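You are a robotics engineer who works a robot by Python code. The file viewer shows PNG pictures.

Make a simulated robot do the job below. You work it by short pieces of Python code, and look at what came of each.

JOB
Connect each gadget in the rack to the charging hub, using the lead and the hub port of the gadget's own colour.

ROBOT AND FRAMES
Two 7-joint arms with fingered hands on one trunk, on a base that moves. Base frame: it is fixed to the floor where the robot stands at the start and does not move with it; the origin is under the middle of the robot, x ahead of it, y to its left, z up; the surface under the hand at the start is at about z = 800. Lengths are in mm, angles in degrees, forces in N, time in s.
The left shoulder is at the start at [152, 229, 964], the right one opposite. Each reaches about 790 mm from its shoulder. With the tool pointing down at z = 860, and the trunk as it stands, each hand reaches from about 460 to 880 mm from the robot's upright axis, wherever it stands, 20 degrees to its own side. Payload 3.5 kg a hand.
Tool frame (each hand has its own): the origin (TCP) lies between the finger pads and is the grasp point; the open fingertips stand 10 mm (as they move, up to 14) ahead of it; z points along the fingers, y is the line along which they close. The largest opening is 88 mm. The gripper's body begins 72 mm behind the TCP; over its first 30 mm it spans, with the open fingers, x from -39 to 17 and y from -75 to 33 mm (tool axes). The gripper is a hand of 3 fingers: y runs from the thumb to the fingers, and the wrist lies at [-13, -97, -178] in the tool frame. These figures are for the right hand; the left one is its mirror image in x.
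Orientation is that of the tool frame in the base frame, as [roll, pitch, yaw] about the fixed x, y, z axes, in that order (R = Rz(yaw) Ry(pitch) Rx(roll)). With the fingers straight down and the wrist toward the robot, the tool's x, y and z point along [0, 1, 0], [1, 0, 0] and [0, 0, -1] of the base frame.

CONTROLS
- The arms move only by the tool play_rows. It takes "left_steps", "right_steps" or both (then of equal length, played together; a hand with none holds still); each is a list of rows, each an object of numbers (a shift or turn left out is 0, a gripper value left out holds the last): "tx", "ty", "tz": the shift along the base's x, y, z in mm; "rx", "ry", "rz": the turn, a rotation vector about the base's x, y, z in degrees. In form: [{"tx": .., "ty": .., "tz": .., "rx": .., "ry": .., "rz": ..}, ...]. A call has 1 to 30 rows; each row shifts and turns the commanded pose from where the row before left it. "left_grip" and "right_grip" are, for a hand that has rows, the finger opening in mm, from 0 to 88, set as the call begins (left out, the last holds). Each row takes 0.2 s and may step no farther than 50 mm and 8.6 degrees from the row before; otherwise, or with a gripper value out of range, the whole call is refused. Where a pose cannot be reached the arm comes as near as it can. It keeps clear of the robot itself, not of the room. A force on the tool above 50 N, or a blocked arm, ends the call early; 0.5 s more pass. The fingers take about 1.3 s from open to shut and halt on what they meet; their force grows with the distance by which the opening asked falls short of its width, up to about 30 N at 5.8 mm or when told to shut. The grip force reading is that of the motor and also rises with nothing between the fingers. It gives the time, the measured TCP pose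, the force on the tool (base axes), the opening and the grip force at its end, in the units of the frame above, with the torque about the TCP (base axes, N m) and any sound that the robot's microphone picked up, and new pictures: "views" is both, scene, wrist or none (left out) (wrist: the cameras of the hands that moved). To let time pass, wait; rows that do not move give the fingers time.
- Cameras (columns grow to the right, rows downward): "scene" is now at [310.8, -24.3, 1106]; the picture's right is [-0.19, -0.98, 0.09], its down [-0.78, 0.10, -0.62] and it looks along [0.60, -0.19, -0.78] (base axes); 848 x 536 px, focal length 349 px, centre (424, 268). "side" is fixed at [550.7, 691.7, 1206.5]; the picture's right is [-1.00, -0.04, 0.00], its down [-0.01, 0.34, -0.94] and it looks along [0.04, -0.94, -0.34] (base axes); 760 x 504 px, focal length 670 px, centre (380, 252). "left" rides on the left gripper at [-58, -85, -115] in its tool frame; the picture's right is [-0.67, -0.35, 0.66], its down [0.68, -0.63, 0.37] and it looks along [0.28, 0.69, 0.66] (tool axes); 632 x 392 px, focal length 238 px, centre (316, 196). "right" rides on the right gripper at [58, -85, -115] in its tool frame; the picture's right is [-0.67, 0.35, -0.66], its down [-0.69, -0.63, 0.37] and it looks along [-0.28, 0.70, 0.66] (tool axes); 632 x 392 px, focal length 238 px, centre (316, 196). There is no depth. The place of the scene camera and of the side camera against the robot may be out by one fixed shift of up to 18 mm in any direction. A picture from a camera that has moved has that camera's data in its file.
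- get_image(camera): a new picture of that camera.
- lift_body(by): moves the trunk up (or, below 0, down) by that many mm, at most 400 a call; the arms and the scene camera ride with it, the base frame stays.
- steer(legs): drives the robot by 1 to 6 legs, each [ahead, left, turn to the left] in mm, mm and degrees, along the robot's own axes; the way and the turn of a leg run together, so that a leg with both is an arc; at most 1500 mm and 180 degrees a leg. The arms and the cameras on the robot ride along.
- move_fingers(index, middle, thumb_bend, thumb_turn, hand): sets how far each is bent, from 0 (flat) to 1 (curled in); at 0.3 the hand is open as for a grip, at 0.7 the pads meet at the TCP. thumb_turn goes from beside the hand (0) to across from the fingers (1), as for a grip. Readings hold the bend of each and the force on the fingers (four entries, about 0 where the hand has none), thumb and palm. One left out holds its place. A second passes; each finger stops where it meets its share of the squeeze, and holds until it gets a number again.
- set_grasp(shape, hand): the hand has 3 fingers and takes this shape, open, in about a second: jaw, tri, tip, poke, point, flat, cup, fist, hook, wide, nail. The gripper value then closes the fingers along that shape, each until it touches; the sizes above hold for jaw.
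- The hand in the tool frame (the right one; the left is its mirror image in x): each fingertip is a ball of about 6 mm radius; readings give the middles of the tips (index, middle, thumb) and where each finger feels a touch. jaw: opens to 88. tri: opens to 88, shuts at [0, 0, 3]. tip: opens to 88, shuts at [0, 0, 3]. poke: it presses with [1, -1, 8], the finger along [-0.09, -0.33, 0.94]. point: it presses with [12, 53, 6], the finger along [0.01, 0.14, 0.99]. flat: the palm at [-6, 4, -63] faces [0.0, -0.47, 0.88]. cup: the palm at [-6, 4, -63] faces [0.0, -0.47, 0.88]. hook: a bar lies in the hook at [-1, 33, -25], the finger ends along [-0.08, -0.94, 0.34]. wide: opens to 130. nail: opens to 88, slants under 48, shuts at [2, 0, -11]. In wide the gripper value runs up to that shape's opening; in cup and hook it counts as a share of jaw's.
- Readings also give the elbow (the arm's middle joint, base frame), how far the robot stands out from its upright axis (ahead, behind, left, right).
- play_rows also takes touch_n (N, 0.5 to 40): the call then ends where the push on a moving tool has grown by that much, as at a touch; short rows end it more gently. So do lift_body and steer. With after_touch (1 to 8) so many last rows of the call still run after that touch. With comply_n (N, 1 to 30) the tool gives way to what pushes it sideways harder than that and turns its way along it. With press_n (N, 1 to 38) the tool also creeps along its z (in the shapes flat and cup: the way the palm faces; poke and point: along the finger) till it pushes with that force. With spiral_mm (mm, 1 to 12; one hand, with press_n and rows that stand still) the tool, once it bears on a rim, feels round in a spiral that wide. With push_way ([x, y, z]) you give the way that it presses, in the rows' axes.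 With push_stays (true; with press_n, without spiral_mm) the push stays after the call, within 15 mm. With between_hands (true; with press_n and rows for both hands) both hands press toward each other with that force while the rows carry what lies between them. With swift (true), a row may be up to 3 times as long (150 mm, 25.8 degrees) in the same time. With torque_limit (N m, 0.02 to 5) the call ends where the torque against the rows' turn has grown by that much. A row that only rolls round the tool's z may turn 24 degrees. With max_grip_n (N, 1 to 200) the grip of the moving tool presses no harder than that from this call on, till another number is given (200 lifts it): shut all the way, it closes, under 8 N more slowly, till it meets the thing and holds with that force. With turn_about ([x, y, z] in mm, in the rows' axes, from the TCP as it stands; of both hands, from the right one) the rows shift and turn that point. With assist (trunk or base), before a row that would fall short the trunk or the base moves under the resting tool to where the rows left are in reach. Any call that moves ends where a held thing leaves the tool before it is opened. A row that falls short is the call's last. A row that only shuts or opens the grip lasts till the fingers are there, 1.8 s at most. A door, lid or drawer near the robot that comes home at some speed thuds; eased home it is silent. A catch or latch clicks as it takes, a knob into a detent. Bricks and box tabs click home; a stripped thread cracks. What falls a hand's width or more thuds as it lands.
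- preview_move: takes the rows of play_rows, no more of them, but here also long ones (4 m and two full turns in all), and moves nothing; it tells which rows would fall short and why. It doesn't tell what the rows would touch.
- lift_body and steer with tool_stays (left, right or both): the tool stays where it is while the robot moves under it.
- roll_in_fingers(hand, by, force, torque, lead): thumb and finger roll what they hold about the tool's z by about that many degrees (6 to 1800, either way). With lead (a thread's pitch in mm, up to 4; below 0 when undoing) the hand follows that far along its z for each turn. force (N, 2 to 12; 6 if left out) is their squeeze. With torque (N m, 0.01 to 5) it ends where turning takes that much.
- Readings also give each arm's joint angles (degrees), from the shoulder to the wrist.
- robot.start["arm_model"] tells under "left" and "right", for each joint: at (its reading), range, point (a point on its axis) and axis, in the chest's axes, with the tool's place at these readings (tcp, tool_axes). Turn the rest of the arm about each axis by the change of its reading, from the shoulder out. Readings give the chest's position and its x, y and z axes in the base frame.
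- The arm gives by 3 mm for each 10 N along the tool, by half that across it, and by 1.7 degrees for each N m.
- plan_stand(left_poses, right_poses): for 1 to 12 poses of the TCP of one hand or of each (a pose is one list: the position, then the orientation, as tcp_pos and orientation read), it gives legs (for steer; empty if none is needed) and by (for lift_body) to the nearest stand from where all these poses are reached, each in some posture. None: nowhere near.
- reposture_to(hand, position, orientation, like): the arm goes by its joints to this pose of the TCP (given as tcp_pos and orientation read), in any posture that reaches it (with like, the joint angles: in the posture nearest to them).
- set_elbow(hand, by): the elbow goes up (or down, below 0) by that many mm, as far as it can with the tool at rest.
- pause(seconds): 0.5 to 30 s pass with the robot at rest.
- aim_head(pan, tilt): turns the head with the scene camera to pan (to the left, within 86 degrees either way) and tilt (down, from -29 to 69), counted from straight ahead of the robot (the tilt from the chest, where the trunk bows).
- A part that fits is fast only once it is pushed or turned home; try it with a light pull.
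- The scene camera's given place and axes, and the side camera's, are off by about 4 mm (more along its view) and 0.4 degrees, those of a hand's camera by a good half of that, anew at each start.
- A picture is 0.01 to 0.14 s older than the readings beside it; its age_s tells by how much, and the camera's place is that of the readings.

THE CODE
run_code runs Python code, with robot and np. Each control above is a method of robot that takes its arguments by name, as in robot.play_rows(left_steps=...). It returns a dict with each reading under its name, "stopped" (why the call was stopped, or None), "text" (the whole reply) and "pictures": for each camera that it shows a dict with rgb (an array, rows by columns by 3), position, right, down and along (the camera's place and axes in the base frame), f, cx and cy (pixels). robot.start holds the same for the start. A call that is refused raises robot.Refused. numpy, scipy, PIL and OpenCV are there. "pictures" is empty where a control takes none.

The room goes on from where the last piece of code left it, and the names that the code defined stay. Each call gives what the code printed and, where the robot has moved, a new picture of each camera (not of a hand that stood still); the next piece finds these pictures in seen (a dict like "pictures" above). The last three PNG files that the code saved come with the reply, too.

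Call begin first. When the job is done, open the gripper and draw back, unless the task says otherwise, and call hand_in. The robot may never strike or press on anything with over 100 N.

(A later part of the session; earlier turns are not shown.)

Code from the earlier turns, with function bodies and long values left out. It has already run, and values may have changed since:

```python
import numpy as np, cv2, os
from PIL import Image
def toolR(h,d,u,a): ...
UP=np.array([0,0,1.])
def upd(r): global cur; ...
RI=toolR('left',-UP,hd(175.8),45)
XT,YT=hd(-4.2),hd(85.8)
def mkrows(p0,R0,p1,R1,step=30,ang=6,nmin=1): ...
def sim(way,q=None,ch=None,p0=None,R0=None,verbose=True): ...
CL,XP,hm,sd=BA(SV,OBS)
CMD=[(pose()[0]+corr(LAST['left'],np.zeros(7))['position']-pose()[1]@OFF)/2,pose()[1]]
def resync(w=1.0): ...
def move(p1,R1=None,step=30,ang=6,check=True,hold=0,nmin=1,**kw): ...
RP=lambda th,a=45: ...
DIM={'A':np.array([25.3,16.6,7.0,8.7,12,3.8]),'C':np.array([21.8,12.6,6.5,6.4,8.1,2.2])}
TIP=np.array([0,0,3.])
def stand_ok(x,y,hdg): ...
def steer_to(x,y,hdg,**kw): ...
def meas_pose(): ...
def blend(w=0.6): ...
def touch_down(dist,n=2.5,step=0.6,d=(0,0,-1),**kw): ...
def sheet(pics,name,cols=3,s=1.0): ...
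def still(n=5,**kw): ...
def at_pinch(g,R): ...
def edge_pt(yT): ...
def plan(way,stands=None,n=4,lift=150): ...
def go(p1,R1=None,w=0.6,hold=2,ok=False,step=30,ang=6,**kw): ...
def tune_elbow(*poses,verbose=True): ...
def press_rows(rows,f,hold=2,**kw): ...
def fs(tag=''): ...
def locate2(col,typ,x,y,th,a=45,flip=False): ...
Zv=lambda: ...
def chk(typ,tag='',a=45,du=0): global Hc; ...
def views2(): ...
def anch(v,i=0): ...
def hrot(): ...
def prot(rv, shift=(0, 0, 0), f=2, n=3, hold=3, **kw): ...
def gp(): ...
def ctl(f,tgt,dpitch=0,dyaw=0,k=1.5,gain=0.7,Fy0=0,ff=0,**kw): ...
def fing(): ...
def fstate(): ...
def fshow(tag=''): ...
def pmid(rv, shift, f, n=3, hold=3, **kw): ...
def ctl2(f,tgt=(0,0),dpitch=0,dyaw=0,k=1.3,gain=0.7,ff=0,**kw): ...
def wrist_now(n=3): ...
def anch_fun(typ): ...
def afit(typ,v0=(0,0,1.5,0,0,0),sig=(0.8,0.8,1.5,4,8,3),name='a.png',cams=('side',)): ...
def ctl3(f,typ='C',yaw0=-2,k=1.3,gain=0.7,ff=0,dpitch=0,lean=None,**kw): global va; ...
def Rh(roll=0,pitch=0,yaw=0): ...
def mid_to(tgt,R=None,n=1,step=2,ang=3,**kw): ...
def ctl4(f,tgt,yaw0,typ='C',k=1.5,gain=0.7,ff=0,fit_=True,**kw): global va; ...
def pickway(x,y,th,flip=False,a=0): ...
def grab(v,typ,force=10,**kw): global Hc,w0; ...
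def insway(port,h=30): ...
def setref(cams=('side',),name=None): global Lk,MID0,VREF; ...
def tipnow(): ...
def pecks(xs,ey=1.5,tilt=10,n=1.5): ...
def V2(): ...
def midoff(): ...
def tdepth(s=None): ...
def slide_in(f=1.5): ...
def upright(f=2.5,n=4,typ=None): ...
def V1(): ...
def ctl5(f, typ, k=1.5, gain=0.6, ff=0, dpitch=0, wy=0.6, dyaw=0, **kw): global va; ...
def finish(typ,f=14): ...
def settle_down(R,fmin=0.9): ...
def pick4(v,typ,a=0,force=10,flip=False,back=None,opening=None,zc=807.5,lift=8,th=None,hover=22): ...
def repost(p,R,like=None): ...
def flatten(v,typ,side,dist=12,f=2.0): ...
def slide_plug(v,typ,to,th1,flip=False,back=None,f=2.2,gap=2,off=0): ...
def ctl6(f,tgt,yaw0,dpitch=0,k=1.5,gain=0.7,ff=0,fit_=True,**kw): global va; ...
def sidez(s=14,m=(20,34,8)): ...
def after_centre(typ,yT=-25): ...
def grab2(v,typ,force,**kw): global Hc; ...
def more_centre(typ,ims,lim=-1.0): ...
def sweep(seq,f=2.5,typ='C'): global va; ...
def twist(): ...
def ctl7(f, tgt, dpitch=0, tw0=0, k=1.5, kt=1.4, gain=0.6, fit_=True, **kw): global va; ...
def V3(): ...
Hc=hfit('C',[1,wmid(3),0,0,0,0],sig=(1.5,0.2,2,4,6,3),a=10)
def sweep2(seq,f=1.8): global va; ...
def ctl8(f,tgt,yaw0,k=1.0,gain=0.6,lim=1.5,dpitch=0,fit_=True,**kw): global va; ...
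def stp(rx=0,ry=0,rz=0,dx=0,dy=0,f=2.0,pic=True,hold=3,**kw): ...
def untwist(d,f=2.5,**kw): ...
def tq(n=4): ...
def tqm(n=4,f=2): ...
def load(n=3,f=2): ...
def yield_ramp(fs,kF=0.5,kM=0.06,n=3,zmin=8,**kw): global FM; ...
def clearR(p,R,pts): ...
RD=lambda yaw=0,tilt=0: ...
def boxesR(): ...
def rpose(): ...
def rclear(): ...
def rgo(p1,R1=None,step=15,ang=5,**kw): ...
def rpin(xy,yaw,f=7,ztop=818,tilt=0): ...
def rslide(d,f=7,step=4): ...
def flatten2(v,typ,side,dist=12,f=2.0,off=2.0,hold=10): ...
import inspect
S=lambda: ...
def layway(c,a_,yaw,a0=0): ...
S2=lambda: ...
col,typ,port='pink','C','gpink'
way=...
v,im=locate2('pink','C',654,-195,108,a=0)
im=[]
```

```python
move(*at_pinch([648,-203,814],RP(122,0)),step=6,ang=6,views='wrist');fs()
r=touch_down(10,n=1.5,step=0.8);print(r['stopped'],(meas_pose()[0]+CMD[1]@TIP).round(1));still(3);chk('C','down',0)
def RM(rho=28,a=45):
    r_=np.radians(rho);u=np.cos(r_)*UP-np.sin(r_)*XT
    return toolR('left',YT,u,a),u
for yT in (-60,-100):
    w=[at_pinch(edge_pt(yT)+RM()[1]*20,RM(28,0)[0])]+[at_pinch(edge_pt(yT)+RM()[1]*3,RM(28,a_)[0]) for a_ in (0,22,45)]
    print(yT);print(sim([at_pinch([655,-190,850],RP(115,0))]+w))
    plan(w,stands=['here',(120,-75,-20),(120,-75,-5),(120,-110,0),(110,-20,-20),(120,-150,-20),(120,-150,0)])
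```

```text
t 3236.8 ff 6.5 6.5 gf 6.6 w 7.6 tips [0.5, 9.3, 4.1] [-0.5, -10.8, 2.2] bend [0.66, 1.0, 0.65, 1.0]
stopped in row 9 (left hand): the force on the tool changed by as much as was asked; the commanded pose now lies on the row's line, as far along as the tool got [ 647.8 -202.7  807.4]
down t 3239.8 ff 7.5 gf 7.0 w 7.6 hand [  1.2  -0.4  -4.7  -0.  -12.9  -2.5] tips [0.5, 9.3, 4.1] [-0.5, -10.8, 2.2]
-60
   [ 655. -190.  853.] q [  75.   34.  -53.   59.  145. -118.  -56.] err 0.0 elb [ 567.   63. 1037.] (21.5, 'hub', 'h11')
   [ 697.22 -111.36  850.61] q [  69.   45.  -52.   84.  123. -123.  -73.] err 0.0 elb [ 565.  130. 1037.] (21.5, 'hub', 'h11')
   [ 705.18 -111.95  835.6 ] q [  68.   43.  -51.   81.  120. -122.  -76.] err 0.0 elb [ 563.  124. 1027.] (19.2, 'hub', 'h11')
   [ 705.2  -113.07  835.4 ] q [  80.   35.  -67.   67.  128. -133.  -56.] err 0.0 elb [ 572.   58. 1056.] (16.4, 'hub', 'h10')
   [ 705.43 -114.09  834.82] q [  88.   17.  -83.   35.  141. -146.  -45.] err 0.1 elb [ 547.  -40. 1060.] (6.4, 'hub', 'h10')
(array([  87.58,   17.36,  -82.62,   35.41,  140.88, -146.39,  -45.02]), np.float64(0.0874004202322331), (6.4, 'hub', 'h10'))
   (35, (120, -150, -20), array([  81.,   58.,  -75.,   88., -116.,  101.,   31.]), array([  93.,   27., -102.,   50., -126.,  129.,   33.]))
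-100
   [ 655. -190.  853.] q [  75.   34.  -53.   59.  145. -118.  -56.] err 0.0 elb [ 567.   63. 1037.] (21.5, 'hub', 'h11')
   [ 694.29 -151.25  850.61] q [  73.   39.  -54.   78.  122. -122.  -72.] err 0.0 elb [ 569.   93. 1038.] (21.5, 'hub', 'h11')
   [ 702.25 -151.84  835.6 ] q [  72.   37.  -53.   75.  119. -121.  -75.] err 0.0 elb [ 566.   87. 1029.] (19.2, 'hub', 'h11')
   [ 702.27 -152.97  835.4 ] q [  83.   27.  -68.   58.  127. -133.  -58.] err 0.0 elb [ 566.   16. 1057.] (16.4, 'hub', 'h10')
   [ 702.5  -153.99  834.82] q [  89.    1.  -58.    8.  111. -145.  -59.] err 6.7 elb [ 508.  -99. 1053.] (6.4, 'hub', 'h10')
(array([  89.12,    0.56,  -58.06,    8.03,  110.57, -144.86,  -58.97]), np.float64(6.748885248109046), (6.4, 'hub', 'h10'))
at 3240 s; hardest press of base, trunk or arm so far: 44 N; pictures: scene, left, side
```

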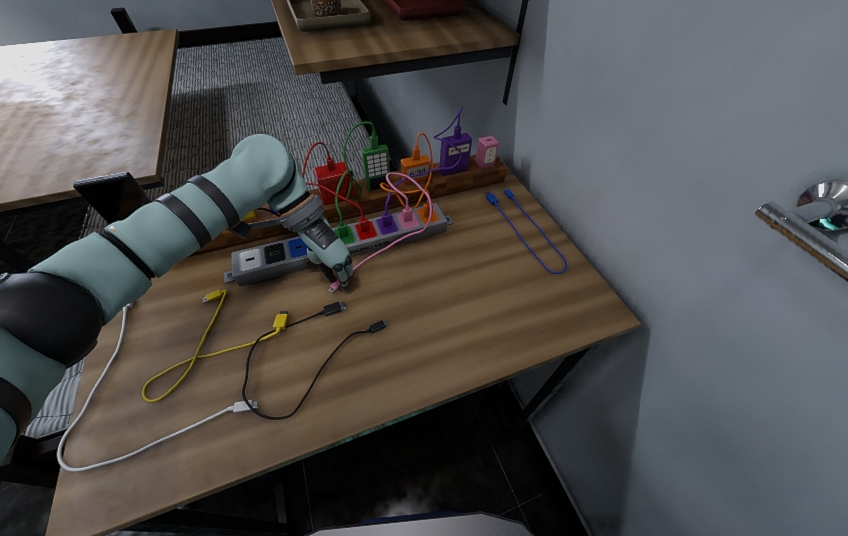

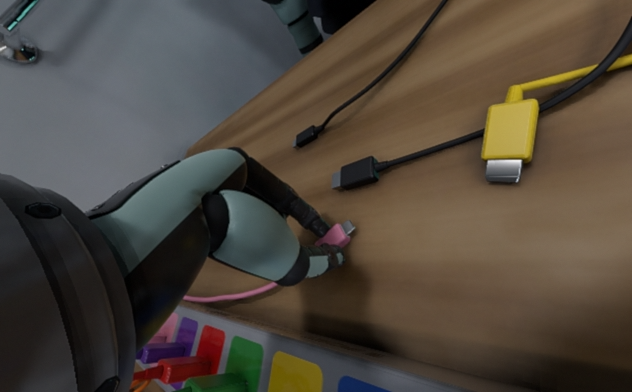

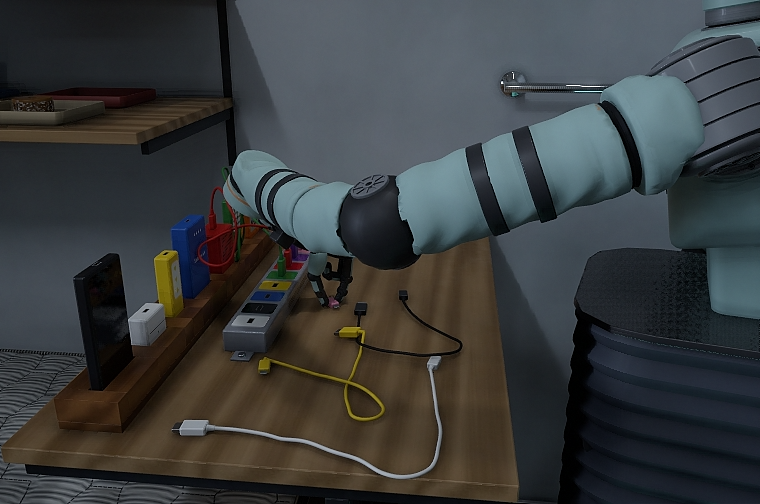

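```python
blend(1.0)
move(*at_pinch([650,-203,808],RP(110,0)),step=2,ang=4,hold=1,views='wrist')
r=press_rows([],3.0,hold=8,left_grip=0,max_grip_n=2);print((meas_pose()[0]+CMD[1]@TIP).round(1),cur['left_mean force']);chk('C','loose',0,1);im=[Zv()]
r=press_rows([],3.5,hold=6,left_grip=0,max_grip_n=7);print((meas_pose()[0]+CMD[1]@TIP).round(1),cur['left_mean force']);chk('C','tight',0);im.append(Zv())
sheet(im,'a.png',2);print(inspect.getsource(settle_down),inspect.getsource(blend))
```

```text
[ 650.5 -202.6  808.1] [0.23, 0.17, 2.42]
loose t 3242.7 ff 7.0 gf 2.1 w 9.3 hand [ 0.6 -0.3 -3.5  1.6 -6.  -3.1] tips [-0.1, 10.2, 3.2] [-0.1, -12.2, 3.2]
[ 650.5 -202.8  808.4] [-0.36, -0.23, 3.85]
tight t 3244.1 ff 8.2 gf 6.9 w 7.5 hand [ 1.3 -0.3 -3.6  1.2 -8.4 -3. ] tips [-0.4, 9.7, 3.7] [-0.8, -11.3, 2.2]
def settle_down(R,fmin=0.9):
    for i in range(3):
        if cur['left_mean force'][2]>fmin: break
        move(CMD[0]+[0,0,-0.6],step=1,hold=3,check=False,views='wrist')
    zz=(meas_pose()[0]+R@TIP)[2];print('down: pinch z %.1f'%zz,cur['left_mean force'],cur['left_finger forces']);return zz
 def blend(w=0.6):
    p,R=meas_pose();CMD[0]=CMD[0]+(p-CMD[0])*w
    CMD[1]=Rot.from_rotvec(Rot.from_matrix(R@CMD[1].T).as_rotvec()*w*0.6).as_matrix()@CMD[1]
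at 3244 s; hardest press of base, trunk or arm so far: 44 N; pictures: scene, left, side, a.png
```

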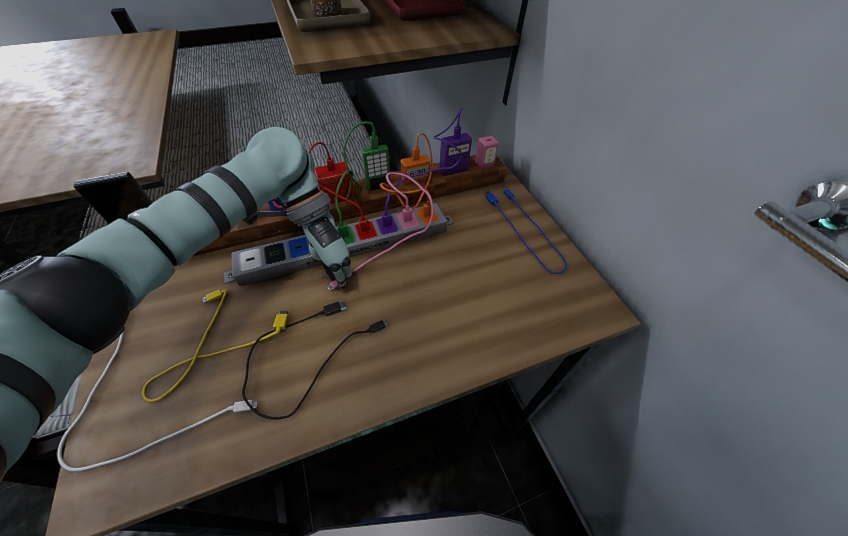

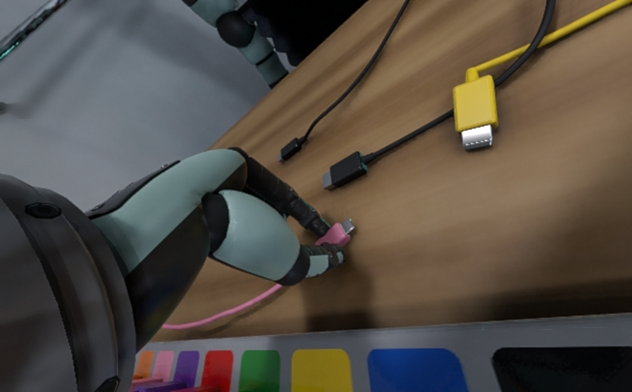

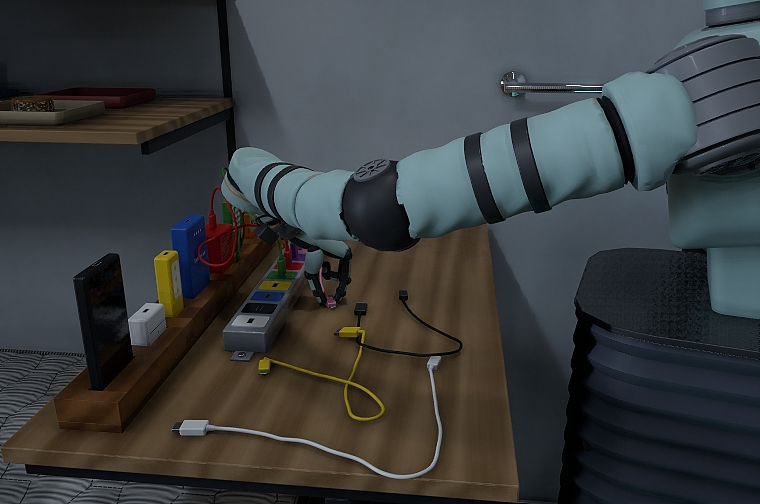

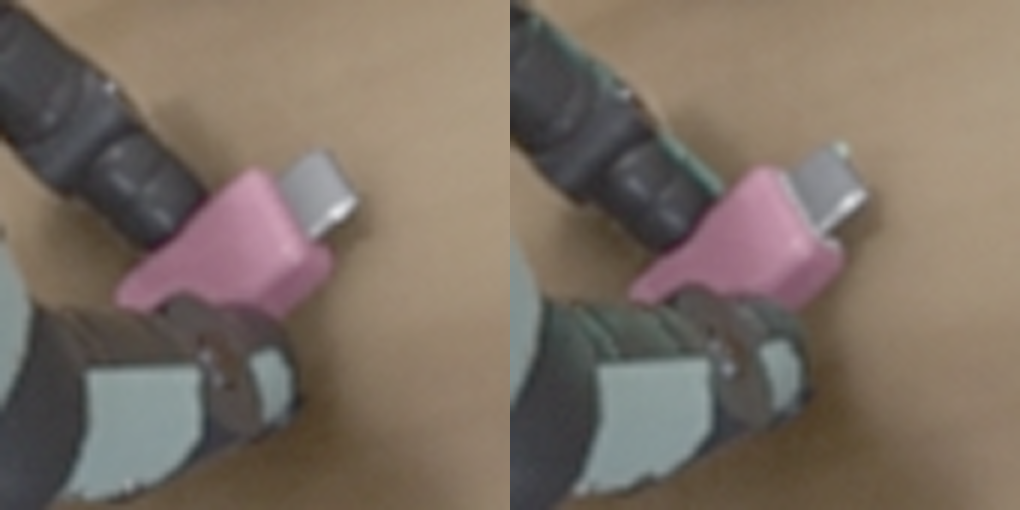

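```python
def centre3(typ,yT,RF,grip=2.5,aend=45,target=-0.3,n=4,via=None):
    R0,uc=RF(28,0);ge=edge_pt(yT);wv=R0[:,1];T=DIM[typ][2]/2;ims=[];v=Hc['v']
    G=lambda u: ge+uc*(T-u)-wv*v[1]
    if via is not None: move(*via,step=10,ang=6,views='none')
    move(*at_pinch(G(v[2])+uc*10,R0),step=10,ang=6,hold=1,views='wrist');blend(0.5);v=chk(typ,'over',0);ims.append(Zv())
    if v[2]<-6.5: raise RuntimeError('creeping')
    move(*at_pinch(G(v[2])+uc*3,R0),step=4,hold=1,views='none')
    r=touch_down(7,n=1.5,step=0.6,d=-uc);gc=CMD[0]+R0@TIP;print('contact at',round((gc-G(v[2]))@uc,1),bool(r['stopped']))
    if not r['stopped']: raise RuntimeError('no contact')
    still(5,left_grip=0,max_grip_n=grip);ims.append(Zv());v=chk(typ,'loose',0)
    need=target-v[2]
    for i in range(1,n+1):
        a=aend*i/n;Ra=RF(28,a)[0]
        move(*at_pinch(gc-uc*(need*i/n+0.6),Ra),ang=3,step=1,hold=2,views='wrist')
        F=np.array(cur['left_mean force'])@uc;v=chk(typ,'a %d F %.1f'%(a,F),a,0.5);ims.append(Zv())
        if F>9: print('too hard');break
    return ims
still(1);resync()
w=[at_pinch([655,-195,835],RP(106,0)),at_pinch(edge_pt(-112)+RM()[1]*17,RM(28,0)[0])]+[at_pinch(edge_pt(-112)+RM()[1]*3,RM(28,a_)[0]) for a_ in (0,15,30)]
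print(sim(w))
rows=[];p0,R0=CMD
for p1,R1 in w: rows+=mkrows(p0,R0,p1,R1,50,12);p0,R0=p1,R1
print(robot.preview_move(left_steps=rows)['text'][:400])
```

```text
[ 655. -195.  838.] q [  77.   29.  -54.   52.  147. -125.  -63.] err 0.0 elb [ 564.   36. 1034.] (20.7, 'hub', 'h11')
   [ 694.81 -163.33  847.96] q [  74.   37.  -54.   76.  121. -122.  -72.] err 0.0 elb [ 569.   81. 1036.] (20.4, 'hub', 'h11')
   [ 701.37 -163.81  835.6 ] q [  73.   36.  -54.   73.  118. -121.  -75.] err 0.0 elb [ 566.   76. 1029.] (19.2, 'hub', 'h11')
   [ 701.36 -164.58  835.51] q [  80.   29.  -63.   62.  124. -129.  -62.] err 0.0 elb [ 567.   29. 1049.] (18.6, 'hub', 'h10')
   [ 701.45 -165.32  835.24] q [  86.   19.  -72.   44.  131. -137.  -54.] err 0.1 elb [ 551.  -32. 1060.] (13.3, 'hub', 'h10')
(array([  86.49,   18.91,  -71.95,   43.53,  130.62, -137.49,  -54.17]), np.float64(0.14192513885221167), (13.3, 'hub', 'h10'))
every row is in reach
left fingertips at the last pose, as now bent (base frame): [[694.0, -164.0, 827.0], [684.0, -195.0, 871.0], [712.0, -165.0, 839.0]]
at 3244 s; hardest press of base, trunk or arm so far: 44 N; pictures: scene, side
```

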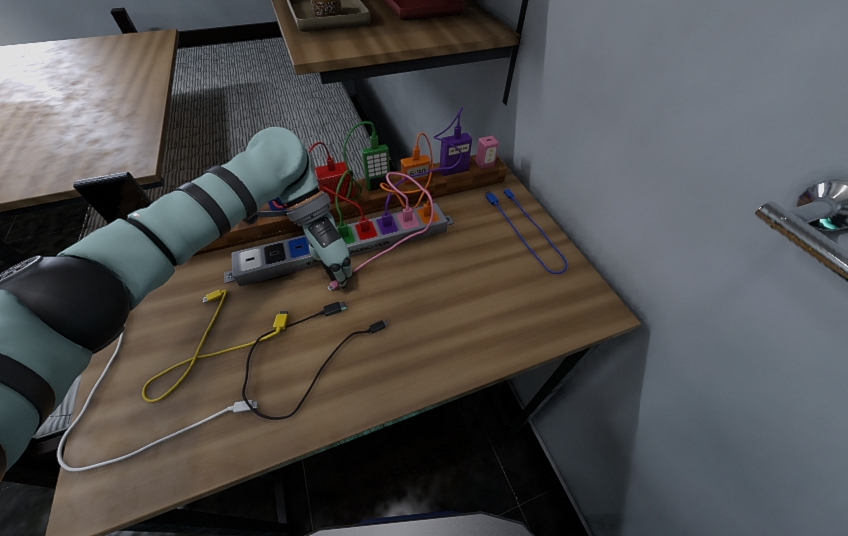

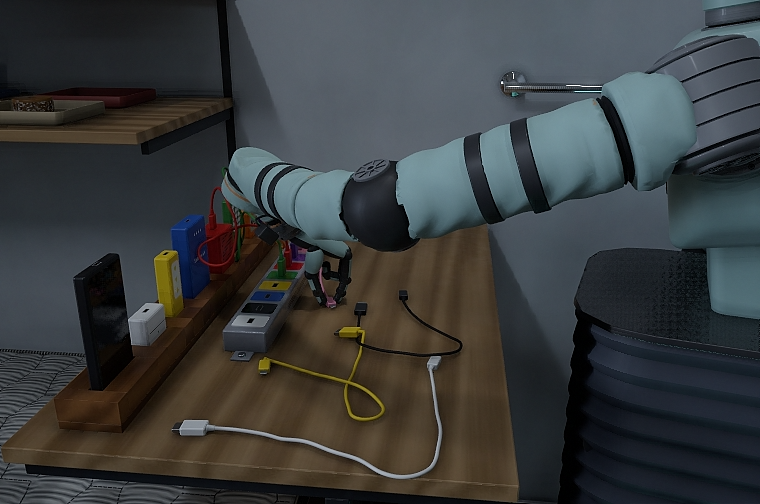

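```python
ims=centre3('C',-112,RM,aend=30,target=-0.8,n=3,via=at_pinch([655,-197,836],RP(106,0)))
sheet(ims,'a.png',3);Image.fromarray(S2()).save('b.png')
```

```text
over t 3247.5 ff 6.6 gf 7.0 w 6.8 hand [ 1.3 -0.3 -4.3 -0.1 -4.1 -3.7] tips [-1.3, 10.4, 4.3] [-0.1, -11.0, 2.1]
contact at 0.3 True
loose t 3251.7 ff 2.8 gf 2.4 w 8.2 hand [ 2.3 -0.3 -3.1 -0.1 -3.9 -0.1] tips [-1.3, 10.4, 4.3] [-1.2, -12.1, 1.8]
a 10 F 1.3 t 3253.0 ff 2.6 gf 2.7 w 8.7 hand [ 1.9 -0.4 -2.7 -0.8 -5.1 -0.1] tips [-0.4, 10.0, 4.3] [-1.2, -12.1, 1.8]
a 20 F 0.8 t 3254.4 ff 2.8 gf 2.3 w 8.8 hand [ 1.7 -0.5 -2.1  0.2 -9.3 -3.6] tips [-0.4, 10.0, 4.3] [0.6, -12.3, 1.9]
a 30 F 1.5 t 3255.6 ff 2.8 gf 2.6 w 8.7 hand [ 2.5 -0.5 -2.1  1.9 -6.8 -3. ] tips [-0.4, 10.0, 4.3] [0.6, -12.3, 1.9]
at 3256 s; hardest press of base, trunk or arm so far: 44 N; pictures: scene, left, side, a.png, b.png
```

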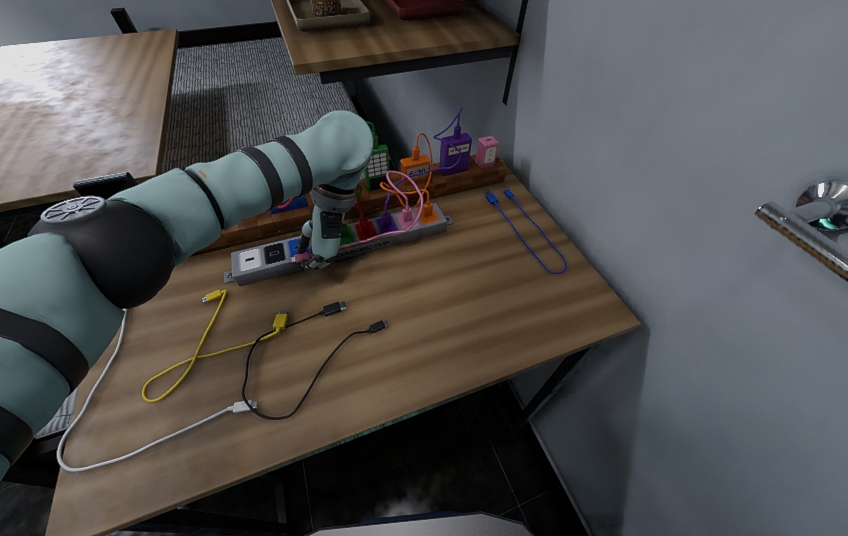

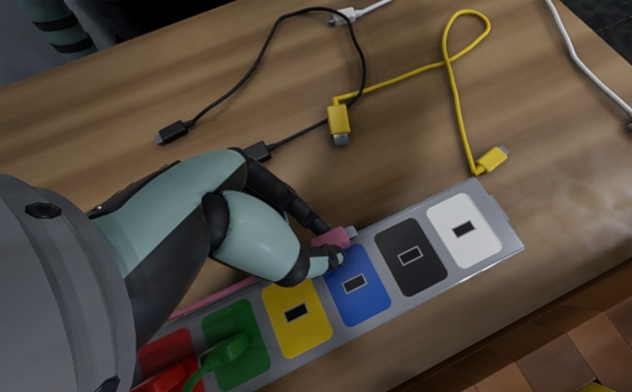

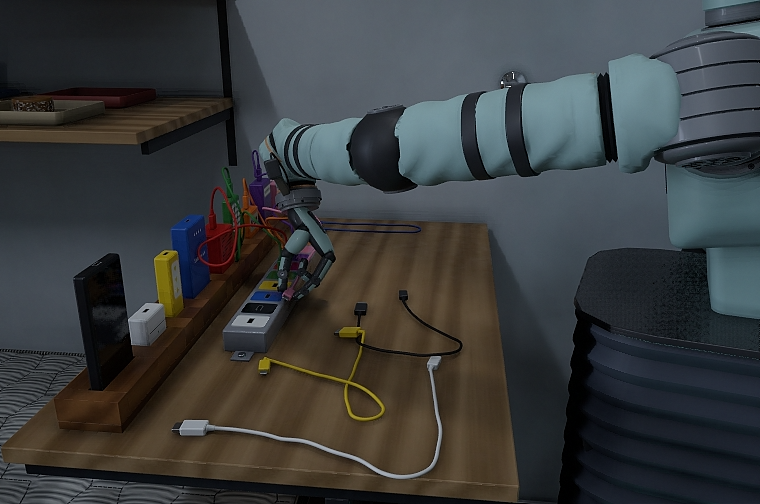

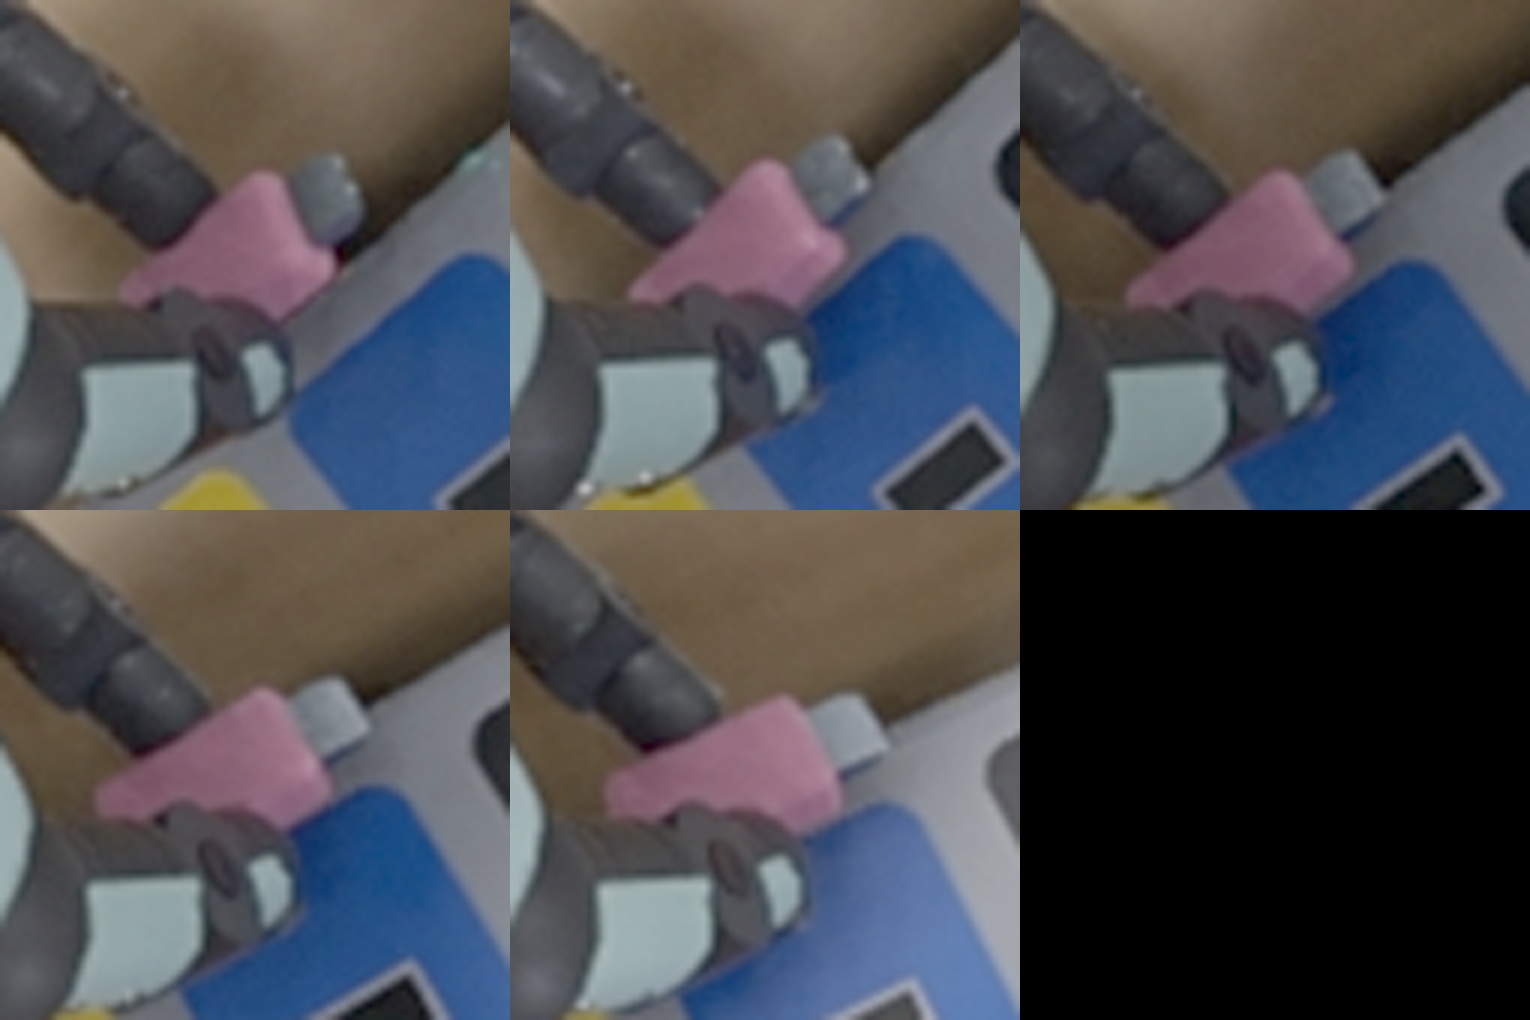

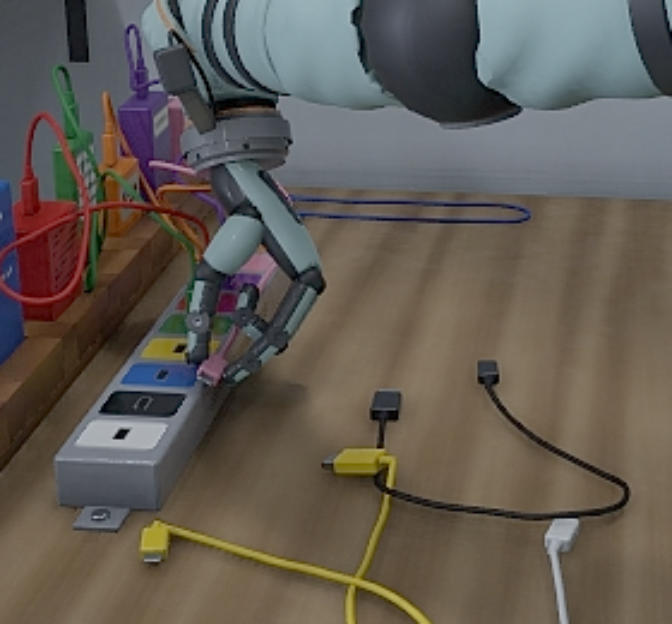

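```python
uc=RM()[1];ims=[];a=30
for i,a in enumerate((34,37,37)):
    g_=CMD[0]+CMD[1]@TIP
    move(*at_pinch(g_-uc*0.8,RM(28,a)[0]),ang=2,step=0.5,hold=2,views='wrist');F=np.array(cur['left_mean force'])@uc;v_=chk('C','a %d F %.1f'%(a,F),a,0.4);ims.append(Zv())
    if v_[2]>-0.9 or F>6: break
sheet(ims,'a.png',3);print(cur['left_joint angles'],cur['left_finger forces'])
```

```text
a 34 F 2.9 t 3256.7 ff 2.9 gf 2.2 w 8.7 hand [ 2.6 -0.5 -1.1  3.6 -5.3 -2.3] tips [-0.4, 10.0, 4.3] [0.6, -12.3, 1.9]
a 37 F 3.0 t 3257.6 ff 2.8 gf 2.6 w 8.7 hand [ 2.9 -0.5 -0.4  4.   1.7  1.5] tips [-0.4, 10.0, 4.3] [-0.6, -11.6, 1.8]
[88.7, 12.6, -75.3, 32.2, 133.6, -142.2, -52.0] [2.8, 0.0, 0.0, 0.0, 3.8, 0.1]
at 3258 s; hardest press of base, trunk or arm so far: 44 N; pictures: scene, left, side, a.png
```

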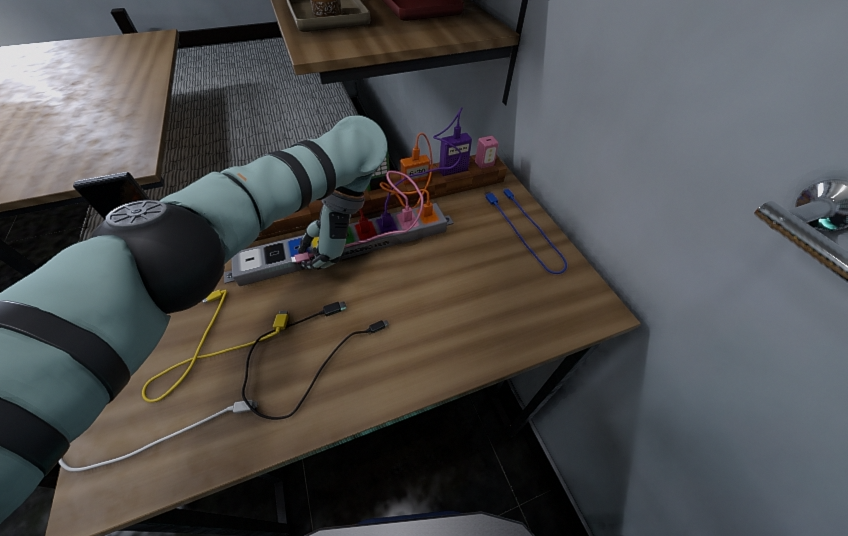

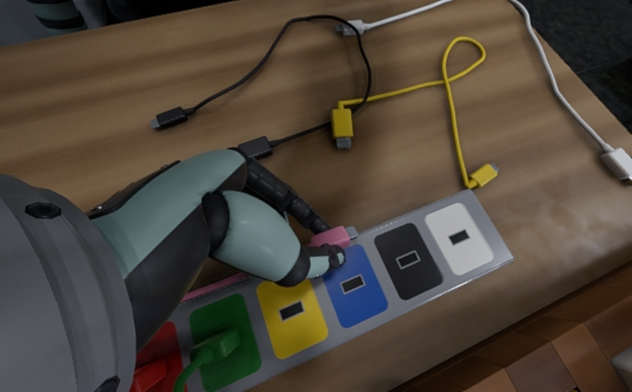

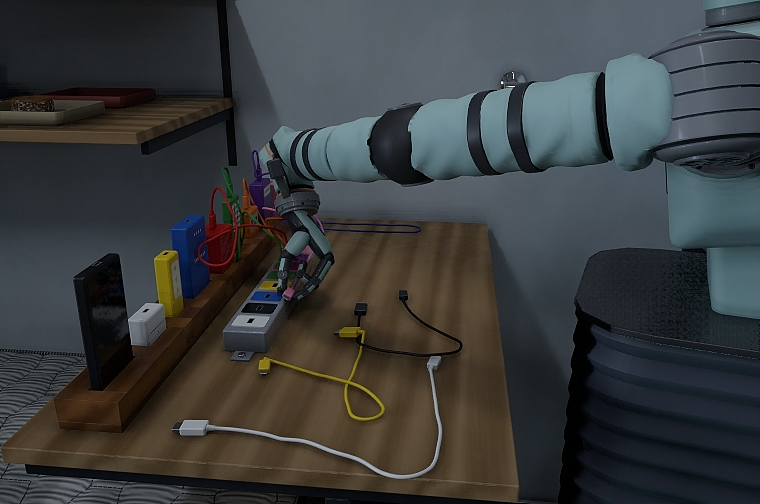

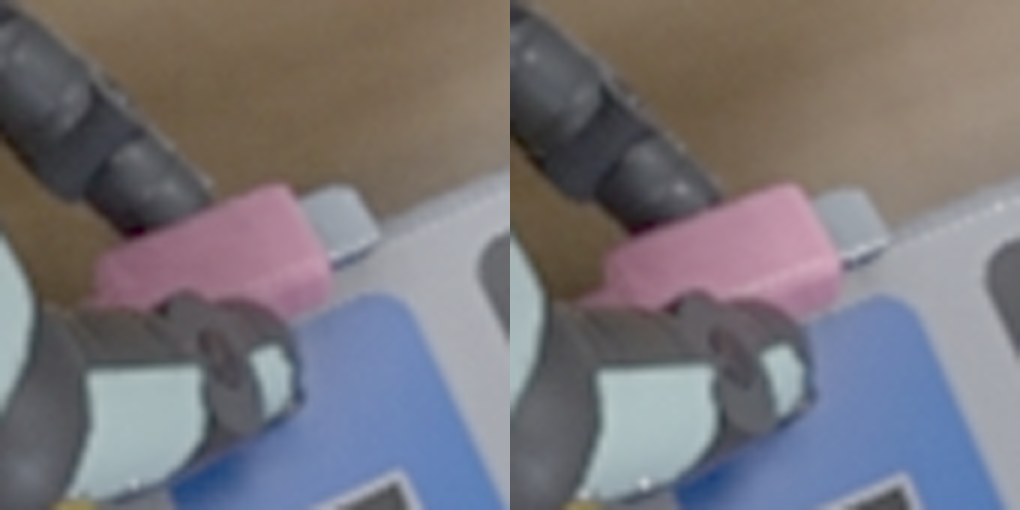

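```python
still(6,left_grip=0,max_grip_n=8);go(CMD[0]+uc*14,step=3);chk('C','up',37)
w=[at_pinch([665,-190,880],RP(110,25)),at_pinch([645,-230,900],RP(150,0)),at_pinch([630,-300,925],RI)]
print(sim(w))
im=[]
for p_ in w:
    go(*p_,step=10,ang=5);chk('C','',37);im.append(S2())
sheet(im,'a.png',3)
```

```text
up t 3260.4 ff 8.1 gf 8.1 w 6.9 hand [ 3.  -0.4 -1.3 -2.   1.7  4. ] tips [-0.9, 8.4, 4.5] [0.1, -11.2, 1.7]
   [ 665.43 -191.19  882.72] q [  93.    8.  -54.    5.  161. -161.  -41.] err 16.3 elb [ 525.  -92. 1091.] (34.3, 'hub', 'h10')
   [ 645. -230.  903.] q [  68.   35.  -37.   79.  123. -103.  -21.] err 16.3 elb [ 560.   86. 1010.] (34.3, 'hub', 'h10')
   [ 627.88 -299.84  927.12] q [ 59.  27. -45. 112.  48. -88.  10.] err 16.3 elb [530.  71. 953.] (34.3, 'hub', 'h10')
(array([ 59.02,  27.35, -45.02, 112.19,  47.91, -88.41,  10.28]), np.float64(16.25154723564063), (34.3, 'hub', 'h10'))
Traceback (most recent call last):
  File "code449", line 6, in <module>
    go(*p_,step=10,ang=5);chk('C','',37);im.append(S2())
    ~~^^^^^^^^^^^^^^^^^^^
  File "code80", line 12, in go
    r=move(p0+(p1-p0)*i/k,Rot.from_rotvec(rv*i/k).as_matrix()@R0,step=step,ang=ang,hold=hold if i==k else 0,views='wrist' if i==k else 'none',**kw)
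  File "code20", line 24, in move
    if not pv_ok(pv): raise RuntimeError('preview: '+pv['text'][:500])
                      ^^^^^^^^^^^^^^^^^^^^^^^^^^^^^^^^^^^^^^^^^^^^^^^^
RuntimeError: preview: left hand would fall short: row 5, 6, 7 (row 5: the arm is stretched; short by 5.0 mm and 5.0 degrees; the last pose is in reach with the trunk moved by -150.0 mm; with assist the robot looks for a place from which the rows are in reach)
left fingertips at the last pose, as now bent (base frame): [[657.0, -191.0, 879.0], [677.0, -216.0, 924.0], [676.0, -186.0, 880.0]]
at 3260 s; hardest press of base, trunk or arm so far: 44 N; pictures: scene, left, side
```

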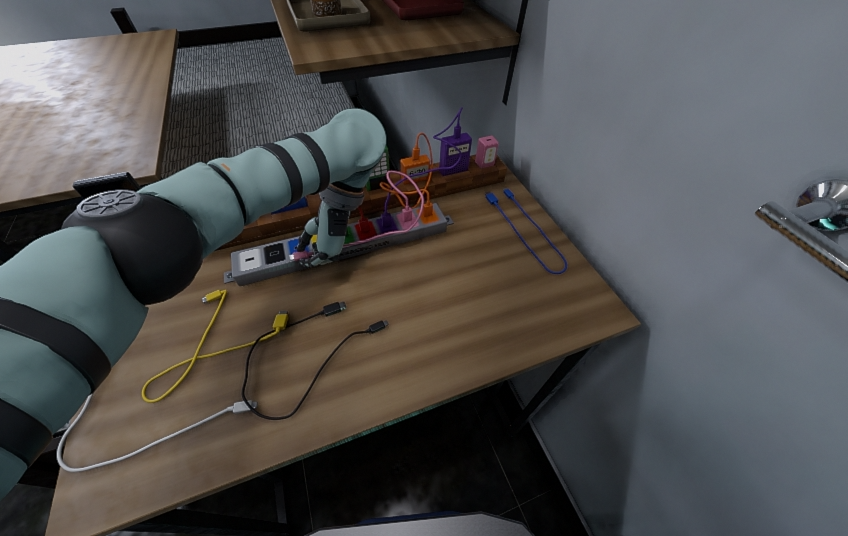

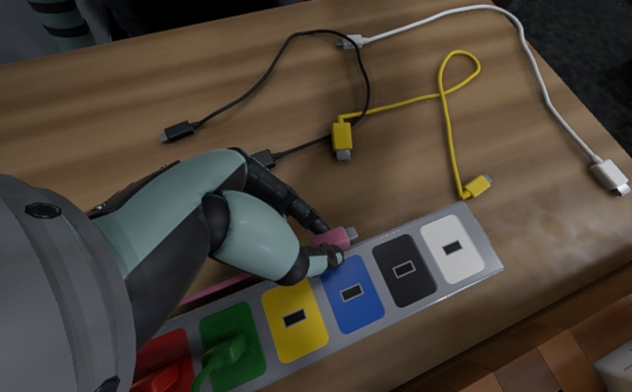

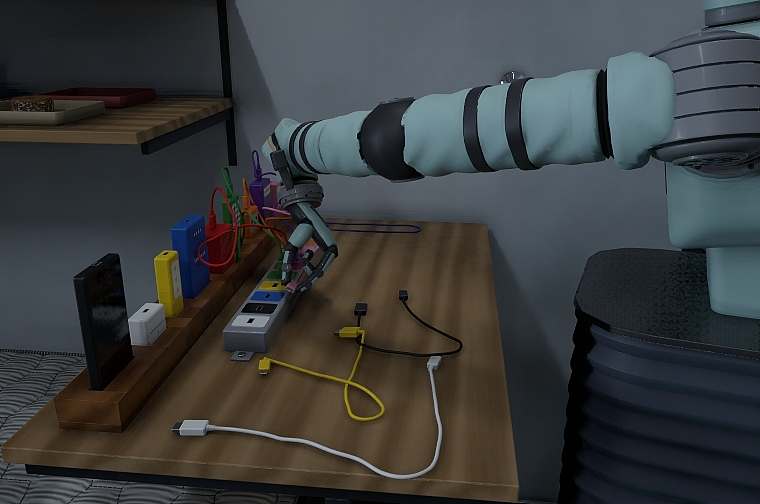

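```python
w=[at_pinch([675,-175,865],RM(20,5)[0]),at_pinch([650,-205,885],RP(135,-10)),at_pinch([630,-290,925],RI)]
s=sim(w);print(s);assert s[1]<1
im=[]
for p_ in w:
    go(*p_,step=10,ang=5);chk('C','',37);im.append(S2())
sheet(im,'a.png',3)
```

```text
[ 673.96 -175.19  867.81] q [  79.   33.  -57.   69.  136. -133.  -62.] err 0.1 elb [ 572.   50. 1054.] (33.2, 'hub', 'h10')
   [ 649.63 -204.63  887.95] q [ 66.  41. -41.  83. 127. -98. -43.] err 0.1 elb [ 559.  119. 1013.] (33.2, 'hub', 'h10')
   [ 627.88 -289.84  927.12] q [ 60.  31. -47. 114.  49. -87.  12.] err 0.1 elb [536.  84. 963.] (33.2, 'hub', 'h10')
(array([ 59.87,  30.72, -46.79, 114.1 ,  48.81, -87.2 ,  12.35]), np.float64(0.0707463879011423), (33.2, 'hub', 'h10'))
 t 3262.3 ff 8.2 gf 8.2 w 6.9 hand [ 2.6 -0.3 -1.2  1.6 -0.4  3. ] tips [-0.9, 8.4, 4.5] [0.1, -11.2, 1.7]
 t 3265.7 ff 7.7 gf 7.7 w 7.1 hand [ 3.2 -0.2 -1.7 -1.  -1.5  5.1] tips [-0.9, 8.4, 4.5] [-0.2, -11.0, 1.6]
 t 3269.2 ff 7.7 gf 8.2 w 7.1 hand [ 3.4 -0.4 -1.   0.1 -6.1  5. ] tips [-0.9, 8.4, 4.5] [-0.8, -11.0, 2.5]
at 3269 s; hardest press of base, trunk or arm so far: 44 N; pictures: scene, left, side, a.png
```

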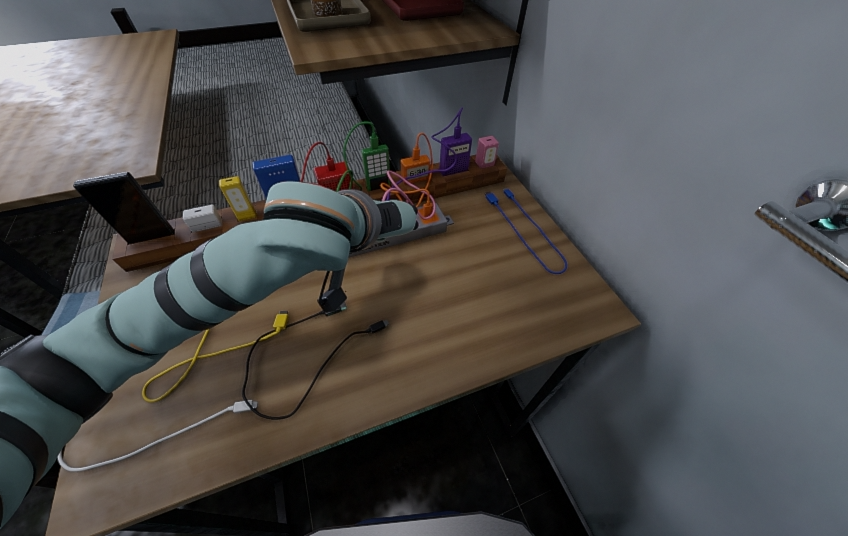

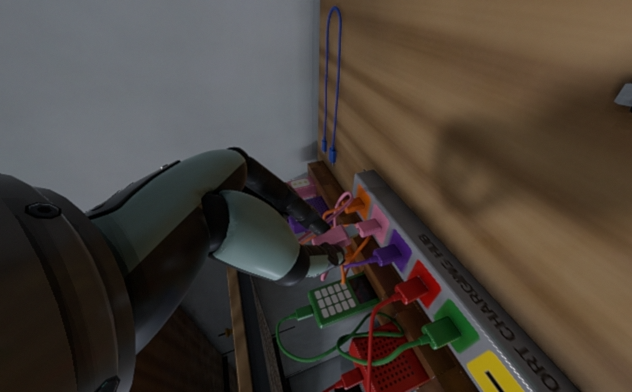

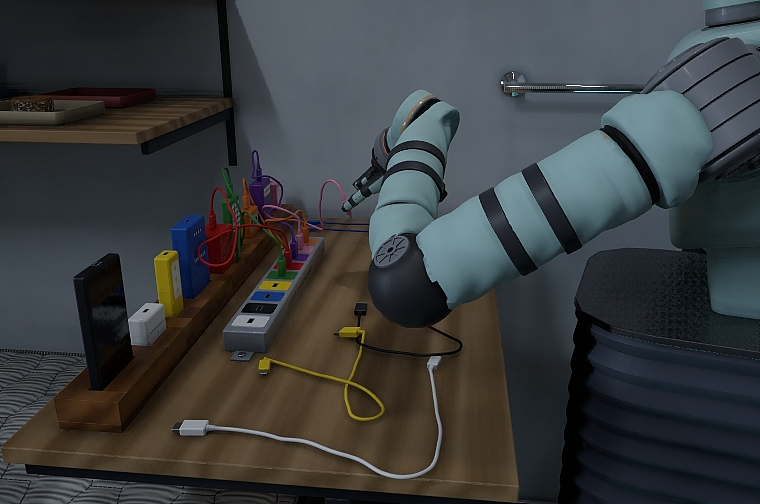

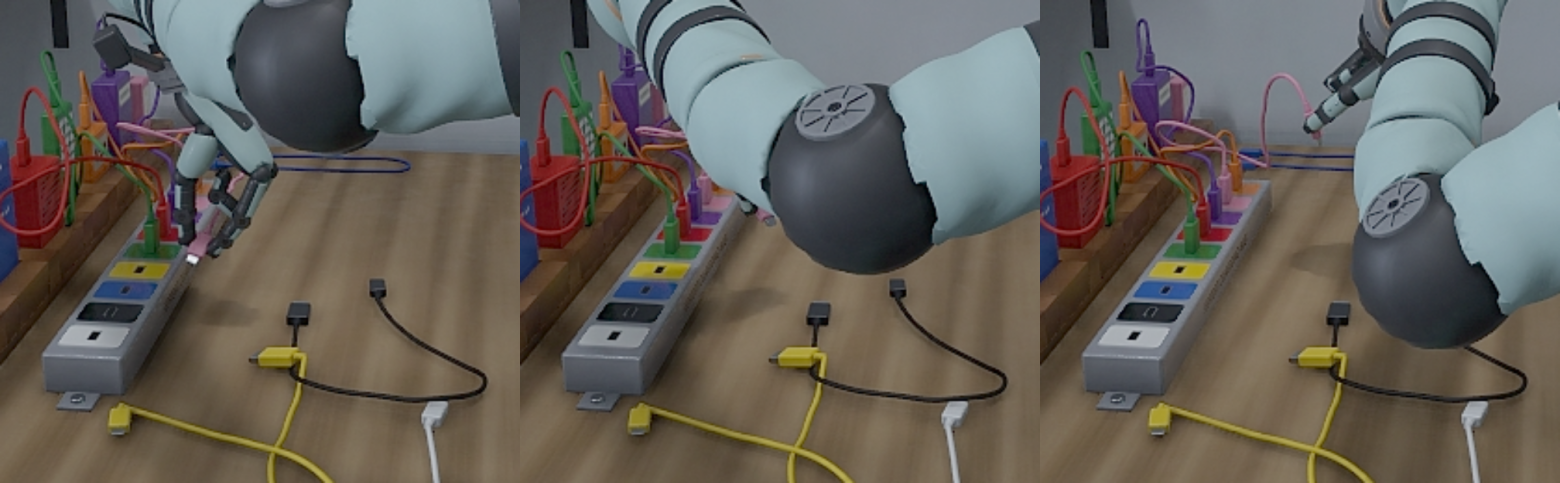

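```python
tune_elbow()
go(*at_pinch([660,-410,960],RI),step=12);chk('C','',37);im=[S2()]
print(stand_ok(120,-170,-58))
steer_to(120,-170,-58,tool_stays='left')
tune_elbow(at_pinch(XP[port]+[0,0,30],RI),tuple(CMD));chk('C','',37);im.append(S2())
sheet(im,'a.png',2)
```

```text
elbow: q3 -80 score 60 dz 151 [ 86  45 -78 116  48 -70  37] 1104
 t 3274.0 ff 7.7 gf 7.8 w 8.2 hand [ 2.8 -0.4  0.4  0.2 -4.9  6.2] tips [0.1, 8.4, 3.4] [-1.1, -10.8, 2.0]
True
steer None [121.2, -168.4, -57.8] [511.0, 245.0, 587.0, 367.0]
elbow: q3 -60 score 54 dz -20 [ 76  95 -74 138  51 -74  54] 1175
 t 3281.9 ff 7.9 gf 7.7 w 8.7 hand [ 2.6 -0.4  0.6 -0.6 -6.6  7. ] tips [0.4, 10.2, 2.9] [0.9, -11.2, 2.5]
at 3282 s; hardest press of base, trunk or arm so far: 44 N; pictures: scene, right, left, side, a.png
```

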